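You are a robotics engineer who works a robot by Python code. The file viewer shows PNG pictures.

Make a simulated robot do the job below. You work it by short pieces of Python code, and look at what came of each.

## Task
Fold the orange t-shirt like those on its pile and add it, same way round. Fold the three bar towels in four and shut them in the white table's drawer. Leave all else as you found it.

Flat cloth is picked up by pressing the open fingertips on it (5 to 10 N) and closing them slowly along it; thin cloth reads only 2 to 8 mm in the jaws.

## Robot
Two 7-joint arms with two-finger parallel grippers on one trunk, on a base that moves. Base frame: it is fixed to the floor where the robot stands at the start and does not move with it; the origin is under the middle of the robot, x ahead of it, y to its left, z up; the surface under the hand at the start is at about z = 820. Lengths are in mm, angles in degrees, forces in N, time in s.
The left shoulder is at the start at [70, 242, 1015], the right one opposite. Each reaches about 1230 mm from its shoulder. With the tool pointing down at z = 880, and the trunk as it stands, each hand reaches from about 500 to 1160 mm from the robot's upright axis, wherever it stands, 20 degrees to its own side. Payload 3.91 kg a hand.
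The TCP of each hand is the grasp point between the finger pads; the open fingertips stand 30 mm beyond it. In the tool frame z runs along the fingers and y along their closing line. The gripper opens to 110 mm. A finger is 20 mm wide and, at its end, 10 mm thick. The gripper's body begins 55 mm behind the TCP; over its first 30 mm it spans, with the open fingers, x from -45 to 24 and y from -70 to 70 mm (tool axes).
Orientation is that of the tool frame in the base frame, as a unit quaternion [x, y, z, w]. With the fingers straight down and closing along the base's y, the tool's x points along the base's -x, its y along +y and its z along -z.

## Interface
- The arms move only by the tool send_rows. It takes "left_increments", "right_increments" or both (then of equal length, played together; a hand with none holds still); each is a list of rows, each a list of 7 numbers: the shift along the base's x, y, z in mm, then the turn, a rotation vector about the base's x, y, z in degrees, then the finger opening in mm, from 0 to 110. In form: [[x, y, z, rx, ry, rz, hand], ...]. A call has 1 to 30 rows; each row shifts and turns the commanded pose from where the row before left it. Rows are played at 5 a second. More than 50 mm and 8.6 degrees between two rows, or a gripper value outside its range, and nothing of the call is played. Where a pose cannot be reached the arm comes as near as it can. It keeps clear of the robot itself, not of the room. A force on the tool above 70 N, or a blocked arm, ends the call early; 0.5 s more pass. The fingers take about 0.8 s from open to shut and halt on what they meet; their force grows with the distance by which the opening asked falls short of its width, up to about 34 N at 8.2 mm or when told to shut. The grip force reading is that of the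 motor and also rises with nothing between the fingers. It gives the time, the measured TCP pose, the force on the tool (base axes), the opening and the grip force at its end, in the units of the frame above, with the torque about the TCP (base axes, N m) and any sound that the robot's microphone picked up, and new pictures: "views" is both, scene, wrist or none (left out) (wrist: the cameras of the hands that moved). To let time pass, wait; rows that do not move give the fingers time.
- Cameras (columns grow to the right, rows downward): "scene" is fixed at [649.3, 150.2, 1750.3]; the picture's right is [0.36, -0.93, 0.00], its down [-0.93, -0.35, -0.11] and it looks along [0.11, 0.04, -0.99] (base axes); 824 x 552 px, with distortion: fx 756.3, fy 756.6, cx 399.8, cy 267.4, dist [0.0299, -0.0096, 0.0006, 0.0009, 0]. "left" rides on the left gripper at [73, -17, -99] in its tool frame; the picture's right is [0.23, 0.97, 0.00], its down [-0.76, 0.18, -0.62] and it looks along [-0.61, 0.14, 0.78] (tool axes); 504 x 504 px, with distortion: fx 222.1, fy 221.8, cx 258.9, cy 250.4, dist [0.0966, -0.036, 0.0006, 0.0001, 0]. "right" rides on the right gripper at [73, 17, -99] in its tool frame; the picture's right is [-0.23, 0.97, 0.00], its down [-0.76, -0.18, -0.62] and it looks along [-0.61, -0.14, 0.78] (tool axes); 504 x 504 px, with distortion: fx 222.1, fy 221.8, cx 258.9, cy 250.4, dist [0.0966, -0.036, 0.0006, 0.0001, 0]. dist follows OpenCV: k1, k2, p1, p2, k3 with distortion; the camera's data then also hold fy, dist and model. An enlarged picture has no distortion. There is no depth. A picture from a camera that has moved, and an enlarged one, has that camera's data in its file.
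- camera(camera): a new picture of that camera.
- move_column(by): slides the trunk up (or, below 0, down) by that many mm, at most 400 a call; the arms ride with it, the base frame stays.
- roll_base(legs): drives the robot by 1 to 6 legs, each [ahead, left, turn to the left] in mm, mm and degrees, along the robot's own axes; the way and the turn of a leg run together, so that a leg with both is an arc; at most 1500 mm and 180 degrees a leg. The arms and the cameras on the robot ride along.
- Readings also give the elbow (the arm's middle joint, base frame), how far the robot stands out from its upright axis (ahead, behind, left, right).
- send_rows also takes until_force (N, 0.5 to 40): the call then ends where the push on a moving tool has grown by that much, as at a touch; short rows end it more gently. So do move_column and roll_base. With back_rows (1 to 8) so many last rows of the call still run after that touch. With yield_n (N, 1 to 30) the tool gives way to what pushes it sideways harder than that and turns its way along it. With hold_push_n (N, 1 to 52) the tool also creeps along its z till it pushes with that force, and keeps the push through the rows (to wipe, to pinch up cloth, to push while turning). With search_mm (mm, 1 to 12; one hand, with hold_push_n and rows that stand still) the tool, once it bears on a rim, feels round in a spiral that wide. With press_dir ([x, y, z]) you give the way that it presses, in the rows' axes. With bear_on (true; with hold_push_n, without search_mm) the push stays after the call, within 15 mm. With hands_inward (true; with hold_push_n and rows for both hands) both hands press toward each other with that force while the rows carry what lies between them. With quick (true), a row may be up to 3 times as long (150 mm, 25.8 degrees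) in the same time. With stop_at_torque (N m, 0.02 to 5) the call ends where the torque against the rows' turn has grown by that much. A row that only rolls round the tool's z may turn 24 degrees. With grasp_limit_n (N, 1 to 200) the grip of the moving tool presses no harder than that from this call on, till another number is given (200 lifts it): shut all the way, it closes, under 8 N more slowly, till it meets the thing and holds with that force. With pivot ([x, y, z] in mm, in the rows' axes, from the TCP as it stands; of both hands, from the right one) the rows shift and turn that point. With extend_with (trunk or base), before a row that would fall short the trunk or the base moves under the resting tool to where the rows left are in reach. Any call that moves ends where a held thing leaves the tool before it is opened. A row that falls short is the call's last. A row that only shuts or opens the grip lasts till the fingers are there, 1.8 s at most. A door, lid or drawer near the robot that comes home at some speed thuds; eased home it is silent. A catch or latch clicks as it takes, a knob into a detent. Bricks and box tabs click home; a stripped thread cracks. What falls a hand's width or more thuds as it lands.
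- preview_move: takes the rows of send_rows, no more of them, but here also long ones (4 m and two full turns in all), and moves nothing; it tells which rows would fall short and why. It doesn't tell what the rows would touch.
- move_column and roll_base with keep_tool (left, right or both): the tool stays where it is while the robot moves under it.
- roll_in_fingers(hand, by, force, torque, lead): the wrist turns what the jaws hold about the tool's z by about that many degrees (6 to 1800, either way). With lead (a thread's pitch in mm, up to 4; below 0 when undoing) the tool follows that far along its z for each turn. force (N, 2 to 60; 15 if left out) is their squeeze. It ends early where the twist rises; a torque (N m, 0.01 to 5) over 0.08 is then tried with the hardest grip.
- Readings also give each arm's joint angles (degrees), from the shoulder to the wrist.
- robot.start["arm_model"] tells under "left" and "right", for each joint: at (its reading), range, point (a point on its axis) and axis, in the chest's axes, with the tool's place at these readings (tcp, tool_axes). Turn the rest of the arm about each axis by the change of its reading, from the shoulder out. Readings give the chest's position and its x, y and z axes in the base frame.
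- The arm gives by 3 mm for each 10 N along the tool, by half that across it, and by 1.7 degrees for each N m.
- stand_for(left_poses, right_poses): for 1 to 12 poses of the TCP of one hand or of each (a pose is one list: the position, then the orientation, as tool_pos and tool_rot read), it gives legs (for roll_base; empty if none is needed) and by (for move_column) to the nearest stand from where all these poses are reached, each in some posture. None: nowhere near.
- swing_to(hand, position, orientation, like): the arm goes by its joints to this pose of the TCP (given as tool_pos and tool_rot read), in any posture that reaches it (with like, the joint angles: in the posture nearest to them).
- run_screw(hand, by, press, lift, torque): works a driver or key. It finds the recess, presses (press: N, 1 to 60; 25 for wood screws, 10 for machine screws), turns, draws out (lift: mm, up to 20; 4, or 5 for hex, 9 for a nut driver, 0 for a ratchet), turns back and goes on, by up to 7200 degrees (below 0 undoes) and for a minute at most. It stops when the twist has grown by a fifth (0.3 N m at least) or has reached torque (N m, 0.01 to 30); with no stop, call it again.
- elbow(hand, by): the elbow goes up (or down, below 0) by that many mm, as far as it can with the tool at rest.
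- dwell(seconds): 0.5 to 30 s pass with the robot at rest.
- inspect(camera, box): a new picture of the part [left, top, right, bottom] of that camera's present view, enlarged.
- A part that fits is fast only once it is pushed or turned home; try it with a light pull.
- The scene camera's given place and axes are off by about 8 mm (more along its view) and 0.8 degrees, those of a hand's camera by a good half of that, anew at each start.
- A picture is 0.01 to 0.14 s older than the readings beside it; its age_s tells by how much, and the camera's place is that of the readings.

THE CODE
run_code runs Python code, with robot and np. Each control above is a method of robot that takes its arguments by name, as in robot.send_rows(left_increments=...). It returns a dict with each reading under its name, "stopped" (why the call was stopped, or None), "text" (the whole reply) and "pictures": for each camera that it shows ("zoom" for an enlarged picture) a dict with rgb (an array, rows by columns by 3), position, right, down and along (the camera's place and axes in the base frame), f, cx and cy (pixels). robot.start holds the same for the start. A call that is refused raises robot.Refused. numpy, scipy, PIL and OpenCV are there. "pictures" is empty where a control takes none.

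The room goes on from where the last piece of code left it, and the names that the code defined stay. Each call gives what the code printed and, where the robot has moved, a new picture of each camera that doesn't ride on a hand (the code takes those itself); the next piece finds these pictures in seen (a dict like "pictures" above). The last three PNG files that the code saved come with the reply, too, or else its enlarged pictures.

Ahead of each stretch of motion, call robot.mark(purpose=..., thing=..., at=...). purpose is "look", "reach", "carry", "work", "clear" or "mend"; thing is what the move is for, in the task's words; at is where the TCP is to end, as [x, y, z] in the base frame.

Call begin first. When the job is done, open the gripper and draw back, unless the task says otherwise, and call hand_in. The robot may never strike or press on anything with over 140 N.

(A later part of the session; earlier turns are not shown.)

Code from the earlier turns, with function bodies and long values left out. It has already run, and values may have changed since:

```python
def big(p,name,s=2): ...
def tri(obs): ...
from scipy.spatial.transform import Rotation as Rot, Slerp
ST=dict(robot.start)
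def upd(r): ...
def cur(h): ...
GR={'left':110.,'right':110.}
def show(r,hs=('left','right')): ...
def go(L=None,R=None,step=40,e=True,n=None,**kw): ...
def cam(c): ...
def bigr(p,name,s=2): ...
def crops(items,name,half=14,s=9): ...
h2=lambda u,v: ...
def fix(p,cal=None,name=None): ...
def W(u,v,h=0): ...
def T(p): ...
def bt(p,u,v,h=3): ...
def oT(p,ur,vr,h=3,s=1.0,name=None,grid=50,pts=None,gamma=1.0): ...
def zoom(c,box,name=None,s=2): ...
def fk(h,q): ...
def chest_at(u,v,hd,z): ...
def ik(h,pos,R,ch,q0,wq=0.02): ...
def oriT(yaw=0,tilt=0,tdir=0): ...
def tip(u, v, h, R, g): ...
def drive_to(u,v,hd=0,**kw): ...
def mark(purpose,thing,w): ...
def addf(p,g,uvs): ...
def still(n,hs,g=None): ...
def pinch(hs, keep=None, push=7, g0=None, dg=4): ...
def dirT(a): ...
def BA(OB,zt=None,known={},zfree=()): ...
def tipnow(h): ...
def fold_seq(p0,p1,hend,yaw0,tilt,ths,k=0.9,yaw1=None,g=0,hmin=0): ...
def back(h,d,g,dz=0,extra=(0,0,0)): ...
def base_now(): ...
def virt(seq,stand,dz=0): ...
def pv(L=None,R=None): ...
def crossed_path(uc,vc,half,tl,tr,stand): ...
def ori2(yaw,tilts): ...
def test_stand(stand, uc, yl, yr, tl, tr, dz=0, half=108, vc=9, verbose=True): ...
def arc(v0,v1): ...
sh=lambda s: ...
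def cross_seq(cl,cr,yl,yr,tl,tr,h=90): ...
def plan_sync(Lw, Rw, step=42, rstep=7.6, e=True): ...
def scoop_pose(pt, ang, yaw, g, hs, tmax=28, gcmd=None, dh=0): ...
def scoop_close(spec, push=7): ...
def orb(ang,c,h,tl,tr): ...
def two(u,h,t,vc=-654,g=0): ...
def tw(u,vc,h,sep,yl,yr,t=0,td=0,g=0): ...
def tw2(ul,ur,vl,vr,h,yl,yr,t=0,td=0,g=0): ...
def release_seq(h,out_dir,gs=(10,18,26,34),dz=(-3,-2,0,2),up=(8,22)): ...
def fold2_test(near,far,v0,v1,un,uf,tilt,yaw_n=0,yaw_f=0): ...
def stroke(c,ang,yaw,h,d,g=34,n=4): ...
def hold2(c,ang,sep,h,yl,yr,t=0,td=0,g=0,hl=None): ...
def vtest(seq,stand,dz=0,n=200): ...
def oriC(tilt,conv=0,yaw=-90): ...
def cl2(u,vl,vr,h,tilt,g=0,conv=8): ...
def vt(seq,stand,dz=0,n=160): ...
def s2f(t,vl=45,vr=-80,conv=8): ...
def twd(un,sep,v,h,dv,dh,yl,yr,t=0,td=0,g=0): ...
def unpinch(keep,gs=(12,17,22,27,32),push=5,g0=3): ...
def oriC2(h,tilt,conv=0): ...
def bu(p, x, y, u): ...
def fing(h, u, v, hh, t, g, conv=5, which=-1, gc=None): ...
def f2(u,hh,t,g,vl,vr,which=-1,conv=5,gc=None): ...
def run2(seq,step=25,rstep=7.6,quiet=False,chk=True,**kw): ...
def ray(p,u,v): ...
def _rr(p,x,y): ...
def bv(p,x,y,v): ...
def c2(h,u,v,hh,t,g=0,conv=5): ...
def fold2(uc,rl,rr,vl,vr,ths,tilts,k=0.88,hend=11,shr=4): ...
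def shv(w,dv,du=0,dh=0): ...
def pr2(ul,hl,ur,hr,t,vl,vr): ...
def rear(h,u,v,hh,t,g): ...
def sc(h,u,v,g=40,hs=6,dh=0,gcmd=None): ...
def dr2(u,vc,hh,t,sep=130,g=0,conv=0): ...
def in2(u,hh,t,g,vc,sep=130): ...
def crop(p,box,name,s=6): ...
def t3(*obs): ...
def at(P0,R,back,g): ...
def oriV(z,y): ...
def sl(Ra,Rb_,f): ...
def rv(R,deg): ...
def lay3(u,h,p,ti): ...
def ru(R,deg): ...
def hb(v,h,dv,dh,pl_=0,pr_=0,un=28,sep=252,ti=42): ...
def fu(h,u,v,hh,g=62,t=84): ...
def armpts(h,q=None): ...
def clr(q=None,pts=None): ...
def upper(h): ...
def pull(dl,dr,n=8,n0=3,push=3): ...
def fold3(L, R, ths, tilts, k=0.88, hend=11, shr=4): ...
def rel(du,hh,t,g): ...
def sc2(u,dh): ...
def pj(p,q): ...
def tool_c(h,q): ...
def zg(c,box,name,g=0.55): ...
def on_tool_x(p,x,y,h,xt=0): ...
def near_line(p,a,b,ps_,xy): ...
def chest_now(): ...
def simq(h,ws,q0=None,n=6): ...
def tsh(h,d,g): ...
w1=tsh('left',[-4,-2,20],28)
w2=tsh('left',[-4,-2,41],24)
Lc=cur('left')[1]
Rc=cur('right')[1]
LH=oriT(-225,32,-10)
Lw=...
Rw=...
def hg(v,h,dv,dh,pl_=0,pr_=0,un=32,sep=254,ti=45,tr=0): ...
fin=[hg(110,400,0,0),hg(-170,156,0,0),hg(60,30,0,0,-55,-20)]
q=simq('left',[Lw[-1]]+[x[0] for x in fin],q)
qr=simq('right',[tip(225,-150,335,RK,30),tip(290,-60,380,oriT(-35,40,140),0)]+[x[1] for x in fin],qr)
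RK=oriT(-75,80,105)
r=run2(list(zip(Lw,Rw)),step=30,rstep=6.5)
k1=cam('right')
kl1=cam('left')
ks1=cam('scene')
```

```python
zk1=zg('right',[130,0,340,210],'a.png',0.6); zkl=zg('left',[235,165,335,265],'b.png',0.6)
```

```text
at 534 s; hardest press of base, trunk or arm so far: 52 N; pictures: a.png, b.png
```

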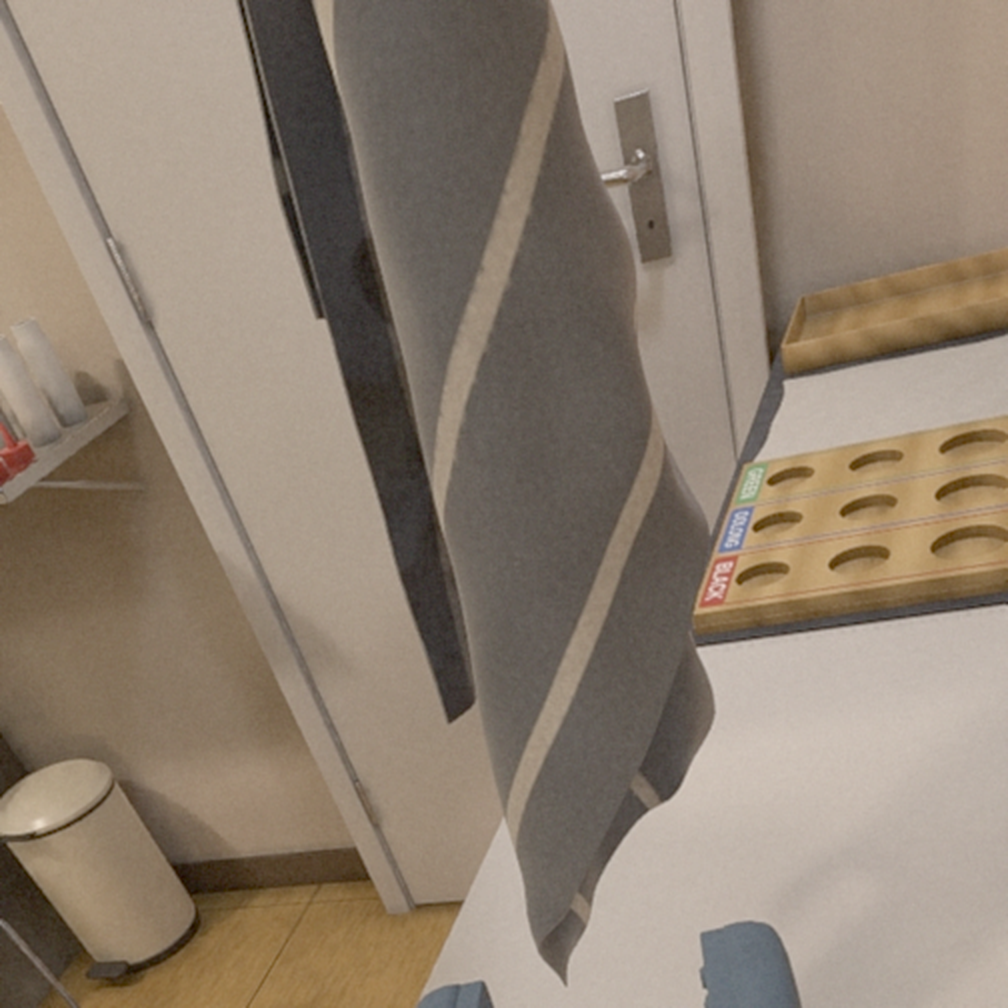

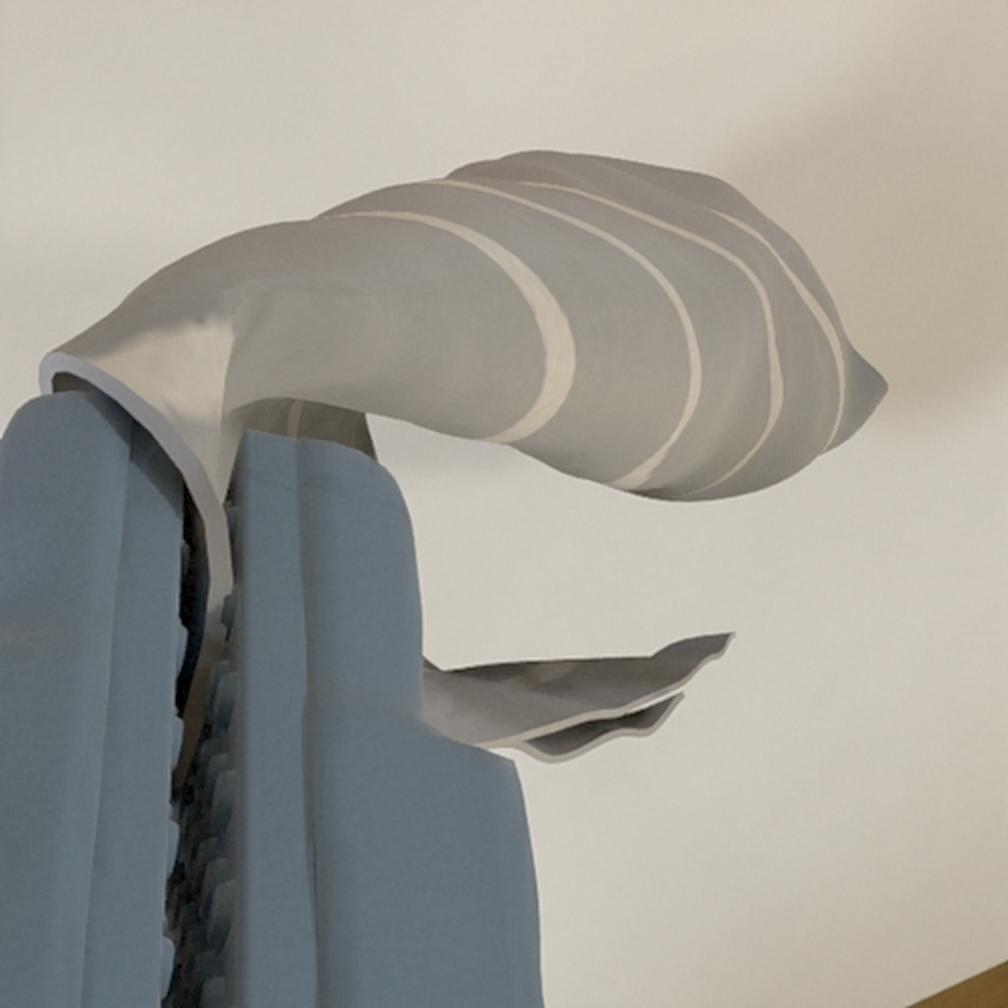

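```python
zk2=zg('right',[160,0,250,90],'a.png',0.5); zkl2=zg('left',[270,210,320,260],'b.png',0.6)
G=tipnow('left')
for nm,a,b in (('B',(320,318),(683,695)),('Ap',(448,722),(735,633)),('Bp',(566,985),(887,388))):
    q=t3((zk1,*a),(zkl,*b)); print(nm,q,np.linalg.norm(q[0]-G))
print(G)
```

```text
B (array([ 143.3, -114. ,  345. ]), array([0.9, 0.9])) 255.8992222055025
Ap (array([ 142.8, -124. ,  220.9]), array([0.5, 0.5])) 379.4986277651641
Bp (array([ 178.4, -181.8,  136.9]), array([3.4, 3.4])) 467.5754098690884
[ 180.1 -104.6  598.1]
at 534 s; hardest press of base, trunk or arm so far: 52 N; pictures: a.png, b.png
```

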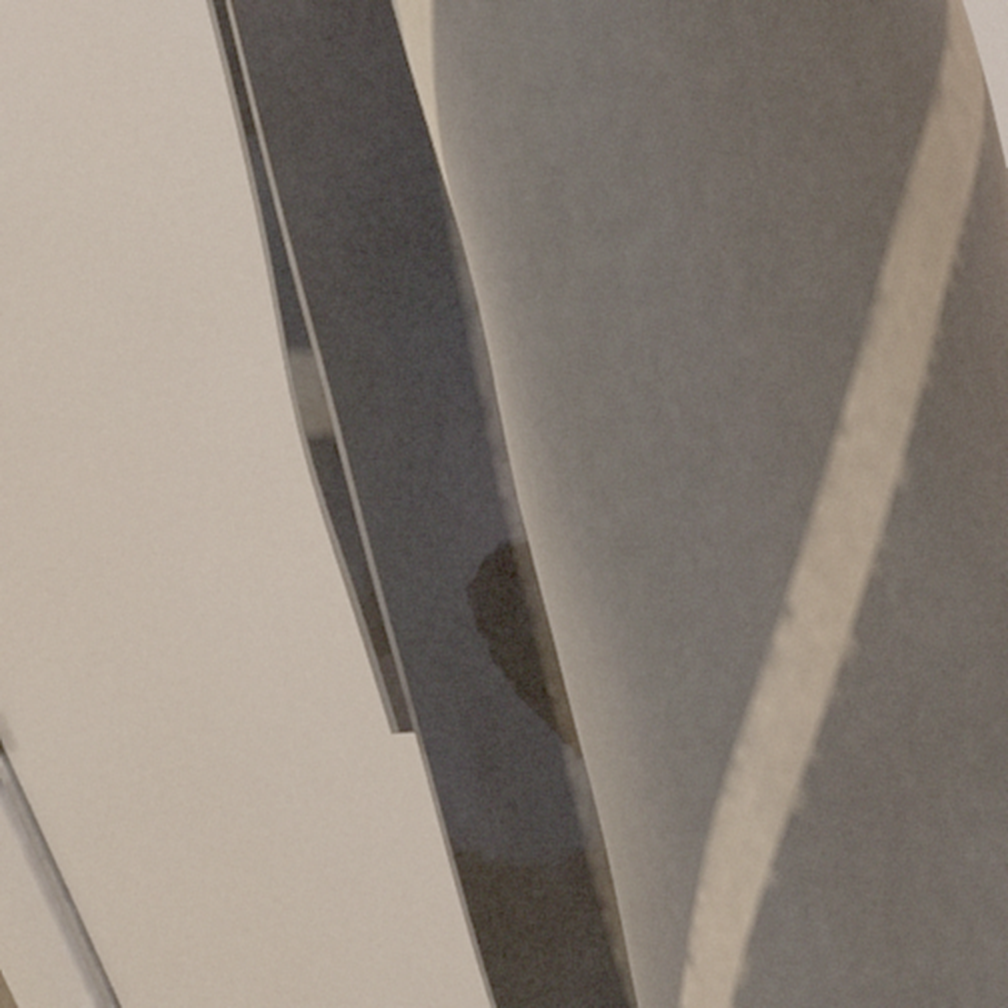

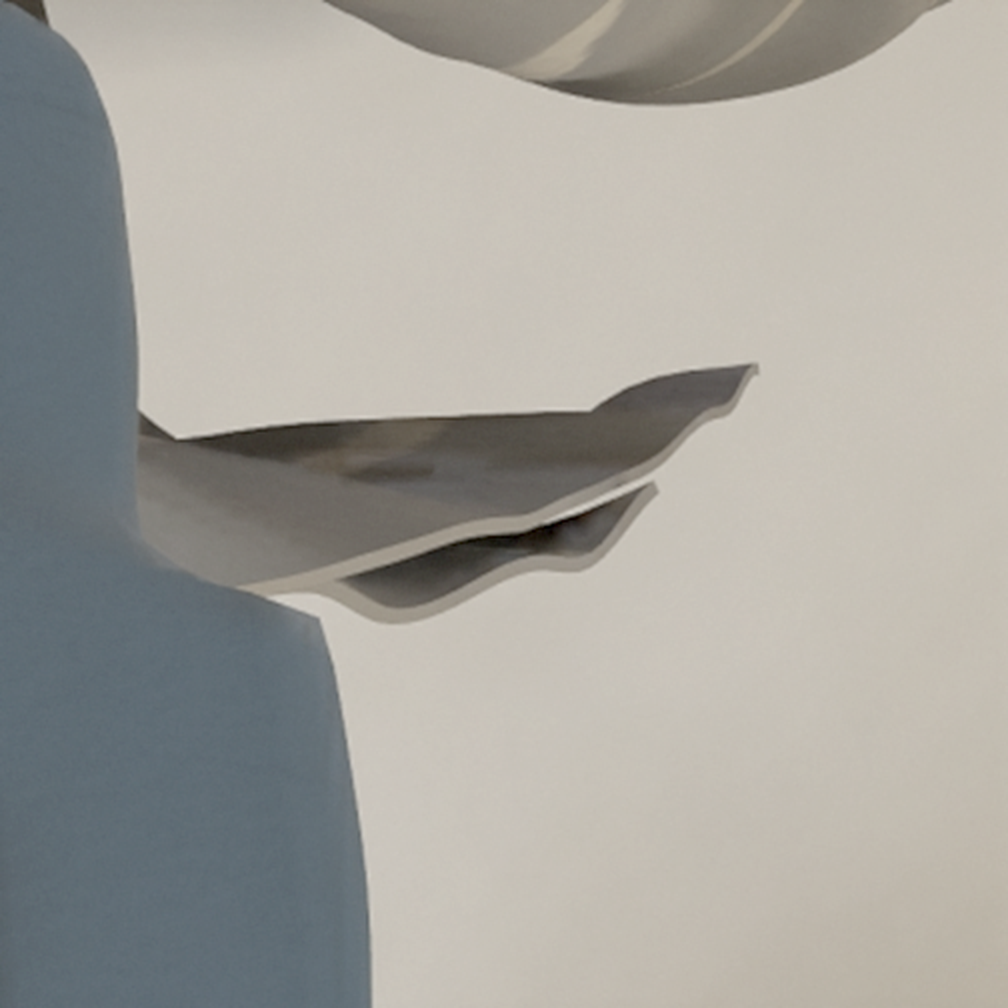

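```python
zk3=zg('right',[190,90,270,170],'a.png',0.5)
for xy in ((755,368),(650,378),(595,410),(400,418),(180,438)): print(xy,[np.round(bt(zkl2,*h2(*xy),h=hh)) for hh in (222,)])
for xy in ((715,415),(650,468),(520,522),(345,568)): print('edge',xy,near_line(zk1,(448,722),(245,0),zkl2,xy))
for xy in ((887,388),(850,345),(720,178),(540,152),(700,500),(800,465)): print('lobe',xy,[np.round(bt(zkl,*h2(*xy),h=hh)) for hh in (200,280)])
```

```text
(755, 368) [array([ 142., -124.,  222.])]
(650, 378) [array([ 147., -113.,  222.])]
(595, 410) [array([ 147., -106.,  222.])]
(400, 418) [array([156., -87., 222.])]
(180, 438) [array([166., -64., 222.])]
edge (715, 415) (array([ 139.7, -117.4,  217.7]), array([0.2, 0.2]))
edge (650, 468) (array([ 139.2, -110.1,  249.3]), array([0.1, 0.1]))
edge (520, 522) (array([ 146.4, -104.8,  366.6]), array([0., 0.]))
edge (345, 568) (array([149.1, -96.9, 410. ]), array([2.6, 2.6]))
lobe (887, 388) [array([ 174., -178.,  200.]), array([ 173., -172.,  280.])]
lobe (850, 345) [array([ 187., -175.,  200.]), array([ 183., -169.,  280.])]
lobe (720, 178) [array([ 233., -168.,  200.]), array([ 223., -163.,  280.])]
lobe (540, 152) [array([ 259., -136.,  200.]), array([ 245., -136.,  280.])]
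lobe (700, 500) [array([ 172., -131.,  200.]), array([ 171., -131.,  280.])]
lobe (800, 465) [array([ 168., -154.,  200.]), array([ 168., -151.,  280.])]
at 534 s; hardest press of base, trunk or arm so far: 52 N; pictures: a.png
```

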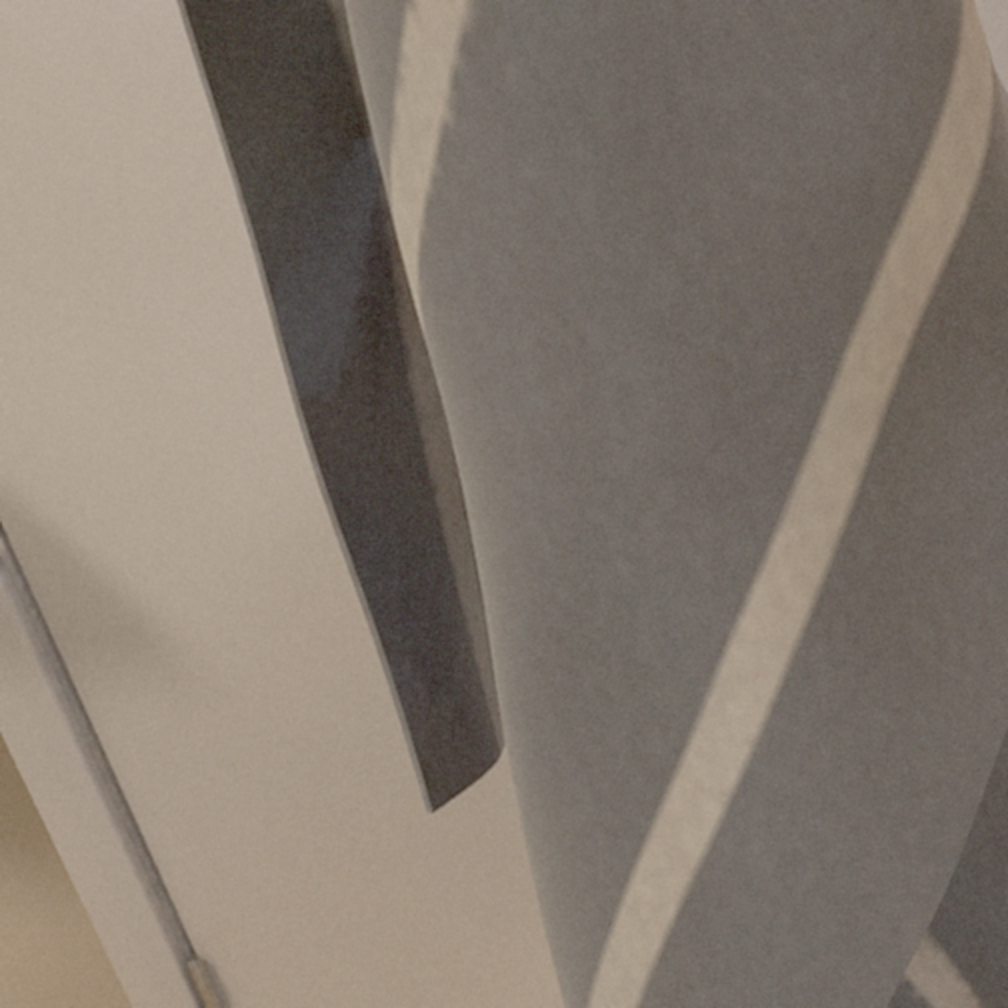

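```python
print(t3((zk3,433,810),(zkl2,755,368)), near_line(zkl2,(650,378),(180,438),zk3,(503,748)), near_line(zkl2,(700,372),(595,410),zk3,(470,785)))
RB=oriT(-108,84,72); PB=np.array([147.,-104,237])
Rc=cur('right')[1]
Rw=[tip(195,-320,275,sl(Rc,RB,0.55),28),at(PB,RB,110,26),at(PB,RB,45,26)]
qr=simq('right',Rw+[at(PB,RB,0,26)])
def sp(u,h,dh,p_,vl=215,sep=340,ti=45): return (tip(u,vl,h,rv(oriT(-90,ti,-90),p_),0),tip(u,vl-sep,h+dh,rv(oriT(-90),p_),0))
S1=(tip(230,20,500,oriT(-160,36,-45),0),tip(230,-150,290,oriT(-98,50,82),0))
fin=[S1,sp(340,330,0,0),sp(230,225,0,10),sp(30,25,0,60)]
print('later'); q=simq('left',[x[0] for x in fin]); qr=simq('right',[at(PB,RB,0,26)]+[x[1] for x in fin],qr)
```

```text
(array([ 142.7, -123.6,  219.9]), array([0.6, 0.6])) (array([ 149.2, -107. ,  219.7]), array([0.2, 0.2])) (array([ 145.3, -113.4,  217.9]), array([0., 0.]))
   [ 57.  61. -54.  92. 152. -63. 102.] err 0.0 elb [-281. -719.  257.] wr [ 183. -538.  305.] 231
   [ 51.  67. -58. 116. 147. -28. 107.] err 0.0 elb [-332. -744.  257.] wr [  46. -416.  272.] 229
   [ 57.  61. -64. 115. 141. -24. 113.] err 0.0 elb [-281. -716.  246.] wr [  66. -355.  265.] 219
   [ 60.  57. -68. 114. 137. -20. 116.] err 0.0 elb [-245. -693.  243.] wr [  79. -312.  260.] 216
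later
   [105.  37. -79.  98.  93. -73. -96.] err 0.0 elb [-99. 523. 522.] wr [139. 111. 678.] 
   [ 89.  43. -78.  71. 126. -78. -63.] err 0.0 elb [-113.  566.  401.] wr [340. 370. 486.] 
   [ 81.  56. -79.  96. 119. -60. -64.] err 0.0 elb [-208.  655.  354.] wr [203. 370. 378.] 
   [ 26.  72. -56. 126.  43.  -8. -51.] err 0.0 elb [-430.  729.  231.] wr [-105.  370.  103.] 
   [ 60.  57. -68. 114. 137. -20. 116.] err 0.0 elb [-245. -693.  243.] wr [  79. -312.  260.] 216
   [ 89.  50. -84.  97. 122. -55. 136.] err 0.0 elb [-161. -654.  388.] wr [ 207. -317.  431.] 362
   [ 106.   24. -101.   69.  105.  -91.  134.] err 0.0 elb [ -42. -447.  528.] wr [ 340. -125.  550.] 502
   [ 104.   35. -105.   98.   92.  -78.  152.] err 0.0 elb [ -81. -540.  500.] wr [ 192. -125.  442.] 453
   [ 35.  43. -68. 134. -10. -86. 164.] err 0.0 elb [-286. -603.   58.] wr [-161. -125.  135.] 32
at 534 s; hardest press of base, trunk or arm so far: 52 N; pictures: none, as the robot has not moved
```

```python
RZ=lambda d: Rot.from_euler('z',d,degrees=True)
RBu=oriT(-108,86,72); RB=RBu*RZ(180)
Rw=[tip(235,-350,290,sl(Rc,RBu,0.3)*RZ(-58),28),tip(165,-290,262,sl(Rc,RBu,0.65)*RZ(-118),28),at(PB,RBu*RZ(-170),100,26),at(PB,RB,48,26)]
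qr=simq('right',Rw+[at(PB,RB,0,26)])
def sp(u,h,dh,p_,vl=215,sep=340,ti=45,du=0): return (tip(u,vl,h,rv(oriT(-90,ti,-90),p_),0),tip(u+du,vl-sep,h+dh,rv(oriT(90),p_),0))
S1=(tip(230,20,500,oriT(-160,36,-45),0),tip(230,-150,290,oriT(82,50,82),0))
fin=[S1,sp(340,330,0,0),sp(230,225,0,10),sp(30,25,0,45)]
print('later'); qr=simq('right',[at(PB,RB,0,26)]+[x[1] for x in fin],qr)
mark('reach','grey bar towel (its next corner)',at(PB,RB,0,26))
r=run2([(cur('left'),w) for w in Rw],step=30,rstep=8); print(clr())
zk4=zg('right',[170,110,340,280],'a.png',0.55); zkl4=zg('left',[250,180,370,300],'b.png',0.6)
```

```text
[ 59.  53. -48.  79. 148. -80.  45.] err 0.0 elb [-226. -677.  236.] wr [ 254. -567.  322.] 210
   [ 40.  56. -32. 100. 139. -60.  -7.] err 0.0 elb [-308. -697.  169.] wr [ 140. -507.  286.] 143
   [ 28.  52. -26. 116. 120. -41. -43.] err 0.0 elb [-345. -676.  105.] wr [  48. -408.  259.] 85
   [ 31.  47. -30. 115. 112. -40. -48.] err 0.0 elb [-310. -644.   86.] wr [  64. -358.  256.] 61
   [ 35.  44. -34. 114. 107. -38. -44.] err 0.0 elb [-278. -618.   80.] wr [  79. -313.  252.] 54
later
   [ 35.  44. -34. 114. 107. -38. -44.] err 0.0 elb [-278. -618.   80.] wr [  79. -313.  252.] 54
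   [ 64.  43. -48.  97. 102. -74. -36.] err 0.0 elb [-150. -606.  231.] wr [ 207. -317.  431.] 205
   [  92.   24.  -75.   69.   86. -105.  -44.] err 0.0 elb [ -24. -443.  420.] wr [ 340. -125.  550.] 394
   [ 84.  35. -77.  98.  77. -95. -29.] err 0.0 elb [ -72. -541.  355.] wr [ 192. -125.  442.] 329
   [ 64.  46. -92. 133.  18. -87.   1.] err 0.0 elb [-172. -622.  218.] wr [-126. -125.  181.] 163
t 539.6 stopped None
  left [663.2, 82.7, 1443.5] F [0.2, -0.4, -0.6] open 2.0 gf 33.9 J [119.0, 19.8, -83.7, 92.2, 88.8, -90.4, -151.6] elb [365.0, 537.0, 1474.0]
  right [629.7, 3.4, 1063.2] F [-0.3, 0.7, -0.3] open 25.4 gf 0.0 J [28.6, 44.7, -24.7, 115.9, 108.3, -43.0, -45.2] elb [235.0, -485.0, 887.0]
  >> left joints allow a turn about the tool's z of: [20.0, -320.0] | right joints allow a turn about the tool's z of: [260.0, -130.0] | hardest press of base, trunk or arm so far: 52 N | stops so far: 2
(38, array([-317., -627.,   63.]), 63)
at 540 s; hardest press of base, trunk or arm so far: 52 N; pictures: scene, a.png, b.png
```

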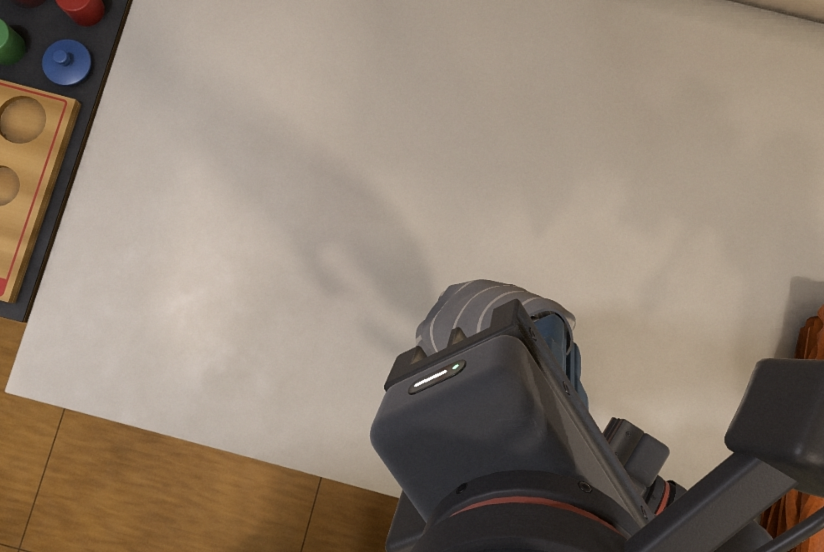

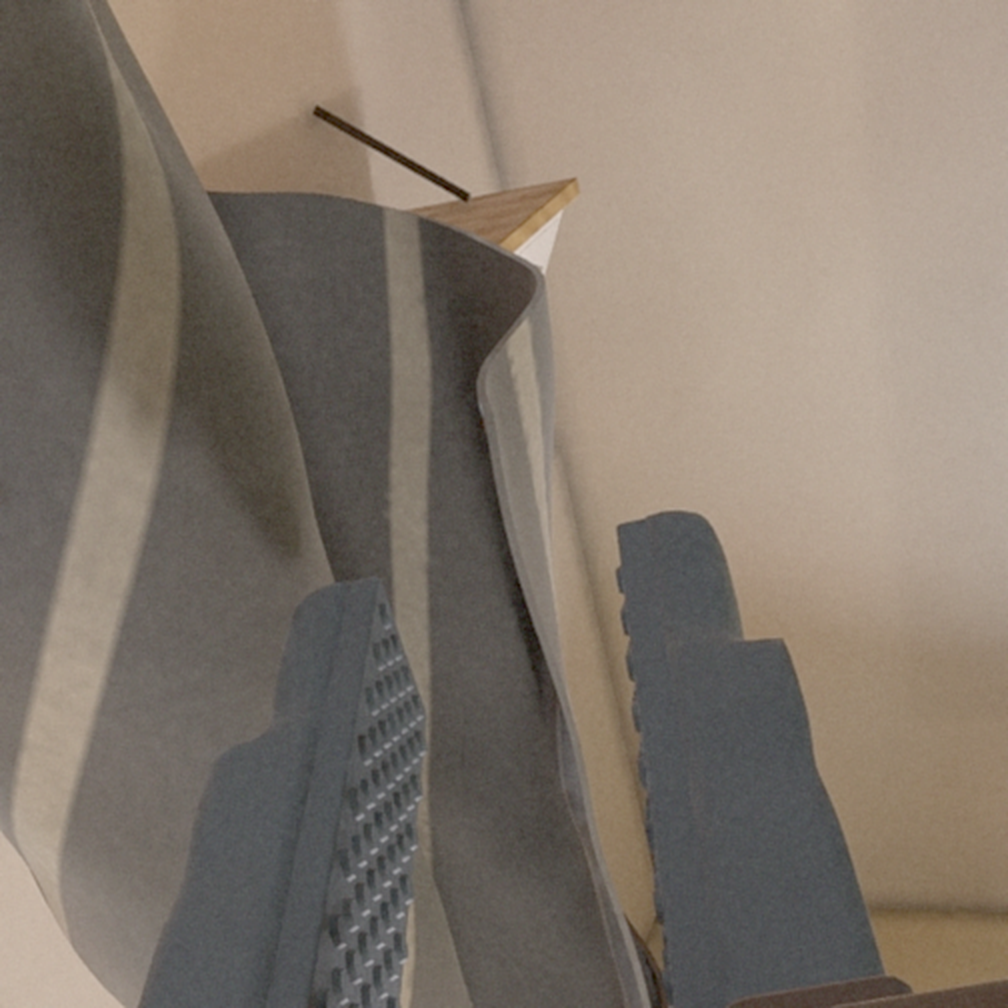

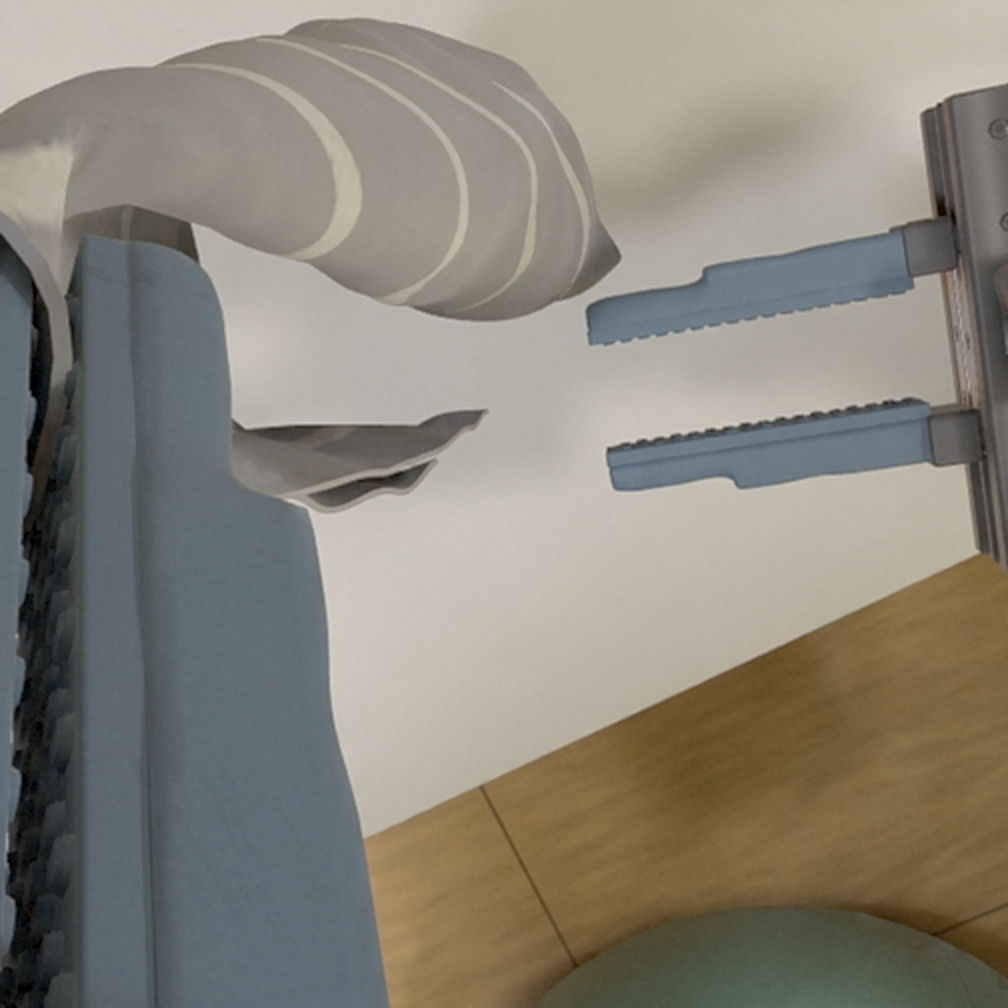

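```python
mark('reach','grey bar towel (elbow clear of the drawer)',cur('right'))
r=upd(robot.elbow(hand='right',by=140)); show(r,['right']); print(clr())
def minclr(ws,n=5):
    q=np.array(ST['right_joint angles'],float); a=cur('right'); m=1e9
    for w in ws:
        for f in np.linspace(0,1,n+1)[1:]:
            q,e,pts=ik('right',a[0]+(w[0]-a[0])*f,sl(a[1],w[1],f),chest_now(),q); m=min(m,clr(pts=np.array([T(x) for x in pts]))[0])
        a=w
    return m
def run3(seq,lim=60,**kw):
    m=minclr([x[1] for x in seq]); print('predicted clearance',m)
    if m<lim: raise RuntimeError('right arm too near the drawer')
    r=run2(seq,**kw); print('clearance',clr()); return r
zk4=zg('right',[170,110,340,280],'a.png',0.55); zkl4=zg('left',[250,180,370,300],'b.png',0.6)
```

```text
t 541.3 stopped None
  right [629.8, 3.1, 1063.3] F [-0.2, 0.9, -0.3] open 25.4 gf 0.2 J [47.2, 59.2, -52.6, 116.0, 134.4, -25.9, -63.3] elb [261.0, -562.9, 1029.0]
  >> hardest press of base, trunk or arm so far: 52 N | stops so far: 2
(180, array([-299., -708.,  206.]), 206)
at 542 s; hardest press of base, trunk or arm so far: 52 N; pictures: scene, a.png, b.png
```

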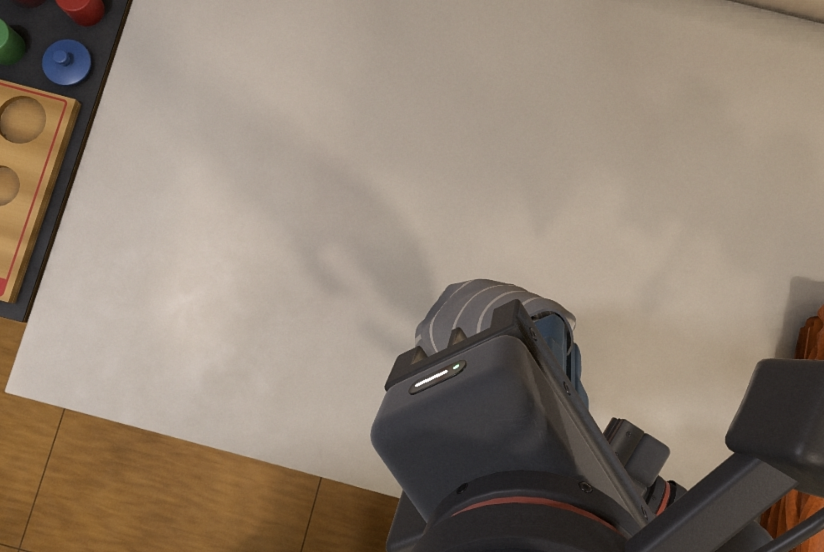

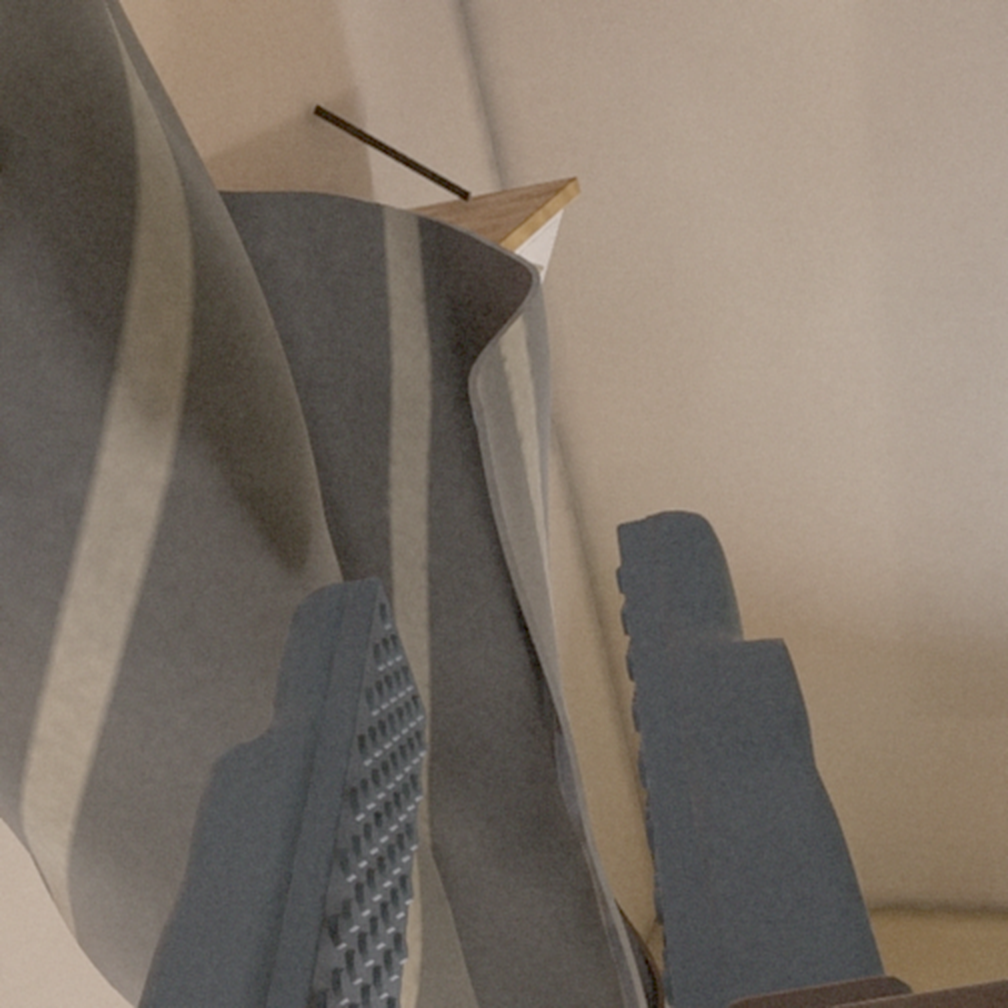

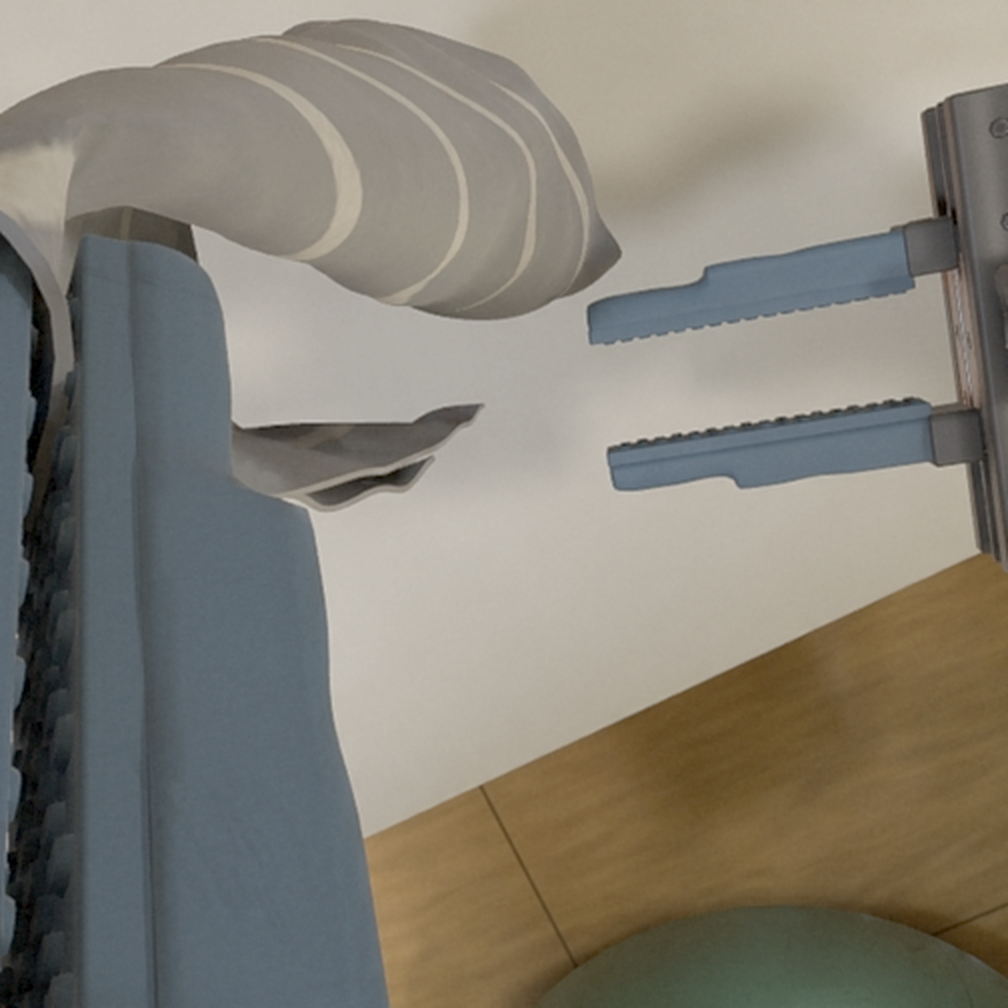

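```python
a=t3((zk4,472,380),(zkl4,484,405)); print(a,tool_c('right',a[0]))
print('stripe end',tool_c('right',near_line(zkl4,(400,423),(290,426),zk4,(505,328))[0]))
```

```text
(array([ 142.8, -122.4,  223.8]), array([0.2, 0.2])) [15.1 -1.2 30.7]
stripe end [13.1  1.1 53. ]
at 542 s; hardest press of base, trunk or arm so far: 52 N; pictures: none, as the robot has not moved
```

```python
w1=tsh('right',[0,0,28],24); w2=tsh('right',[0,0,51],20)
r=run3([(cur('left'),w1),(cur('left'),w2)],step=15,quiet=True)
r=upd(robot.send_rows(right_increments=[[0,0,0,0,0,0,9.],[0,0,0,0,0,0,0.],[0,0,0,0,0,0,0.]])); GR['right']=0.; show(r,['right']); print(tipnow('right'))
zk4=zg('right',[170,110,340,280],'a.png',0.55); zkl4=zg('left',[250,180,370,300],'b.png',0.6)
```

```text
predicted clearance 173
clearance (176, array([-259., -683.,  202.]), 202)
t 544.6 stopped None
  right [640.3, 52.6, 1059.0] F [-0.2, 0.7, -0.2] open 2.0 gf 34.1 J [51.7, 55.0, -58.0, 114.6, 129.9, -22.6, -59.5] elb [298.0, -534.0, 1025.0]
  >> right joints allow a turn about the tool's z of: [260.0, -130.0] | hardest press of base, trunk or arm so far: 52 N | stops so far: 2
[ 147.7 -101.8  236.8]
at 546 s; hardest press of base, trunk or arm so far: 52 N; pictures: scene, a.png, b.png
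```

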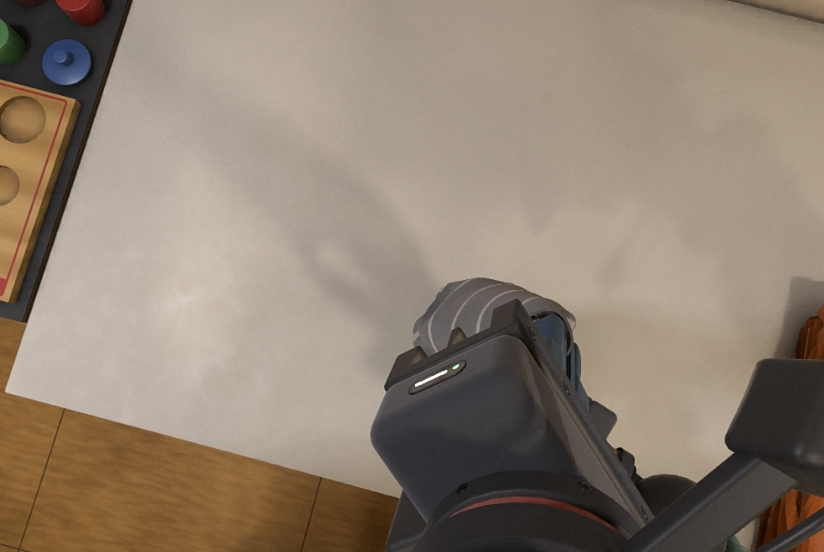

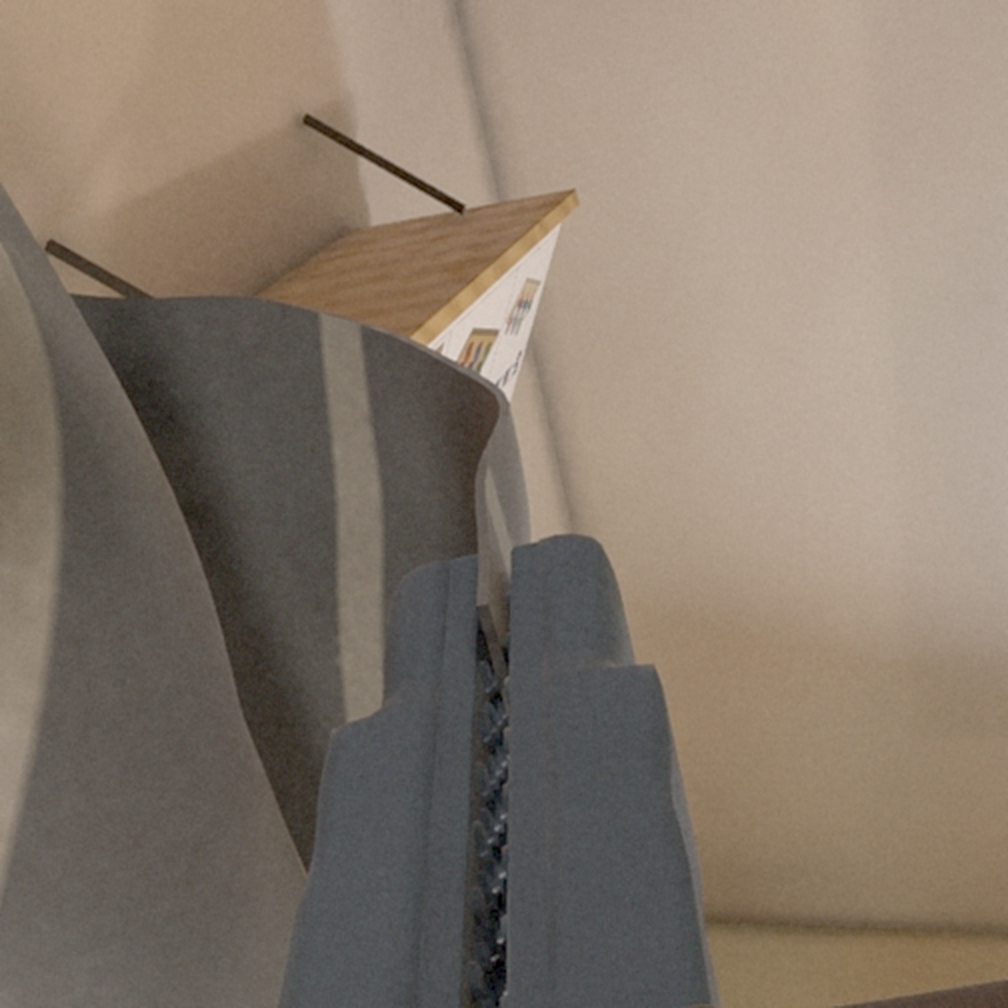

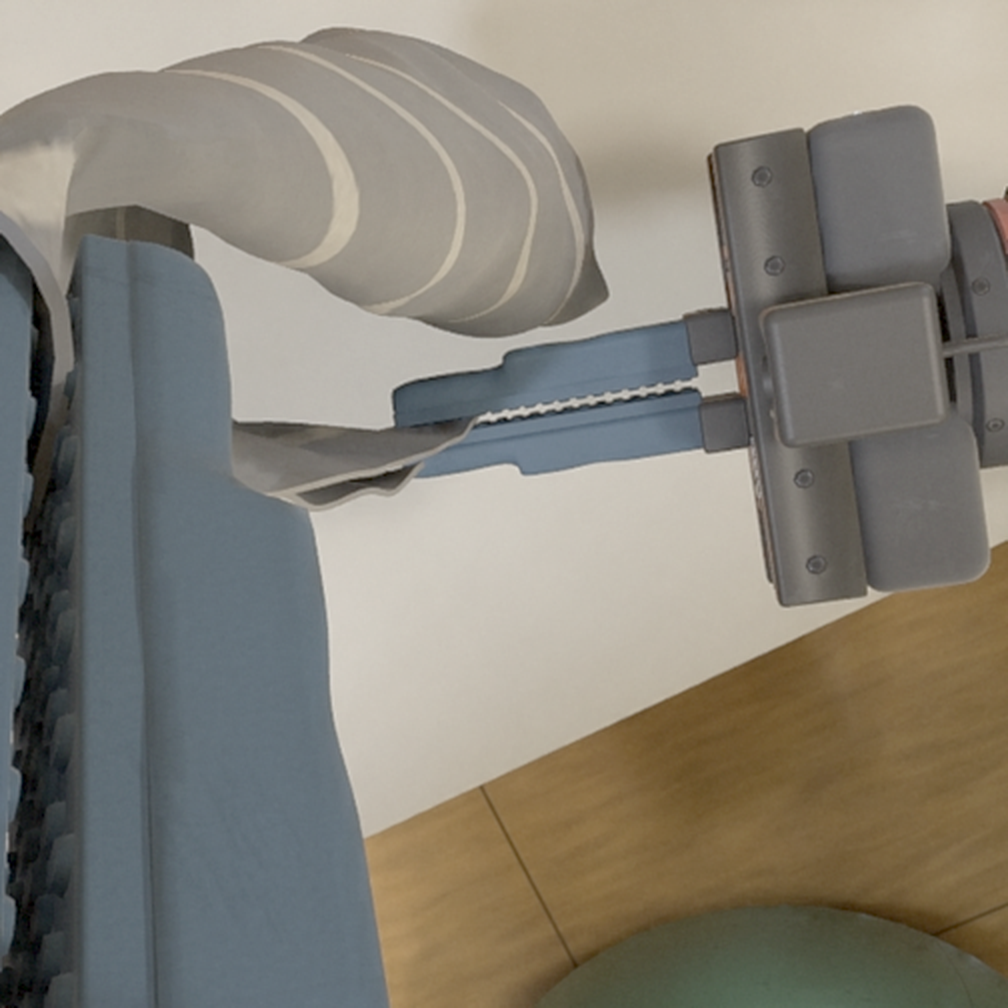

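```python
seq=[(tip(200,-20,590,oriT(-185,32,-25),0),tip(190,-125,300,oriT(78,68,78),0)),
     (tip(255,105,520,oriT(-135,36,-55),0),tip(258,-135,345,oriT(85,38,85),0)),
     (tip(315,202,405,oriT(-100,42,-82),0),tip(320,-125,345,oriT(90,10,90),0)),
     sp(348,325,-2,0,vl=233,sep=351)]
mark('work','grey bar towel',seq[-1][0])
r=run3(seq,step=28,rstep=6)
robot.dwell(seconds=0.6)
pl=cam('left'); big(pl,'a.png',2); pr=cam('right'); big(pr,'b.png',2); ps=cam('scene'); big(ps,'c.png',2)
```

```text
predicted clearance 198
t 554.4 stopped None
  left [810.2, 456.2, 1166.9] F [-0.5, -0.1, -0.5] open 2.0 gf 34.1 J [89.4, 43.5, -77.9, 71.1, 124.9, -78.7, -63.0] elb [309.0, 729.0, 1223.0]
  right [848.7, 86.1, 1173.8] F [0.4, 1.0, -0.5] open 2.0 gf 33.2 J [101.1, 24.8, -91.6, 69.7, 98.2, -95.9, -44.5] elb [494.0, -281.0, 1315.0]
  >> left joints allow a turn about the tool's z of: [110.0, -250.0] | right joints allow a turn about the tool's z of: [220.0, -120.0] | hardest press of base, trunk or arm so far: 52 N | stops so far: 2
clearance (467, array([ -34., -447.,  493.]), 493)
at 556 s; hardest press of base, trunk or arm so far: 52 N; pictures: scene, a.png, b.png, c.png
```

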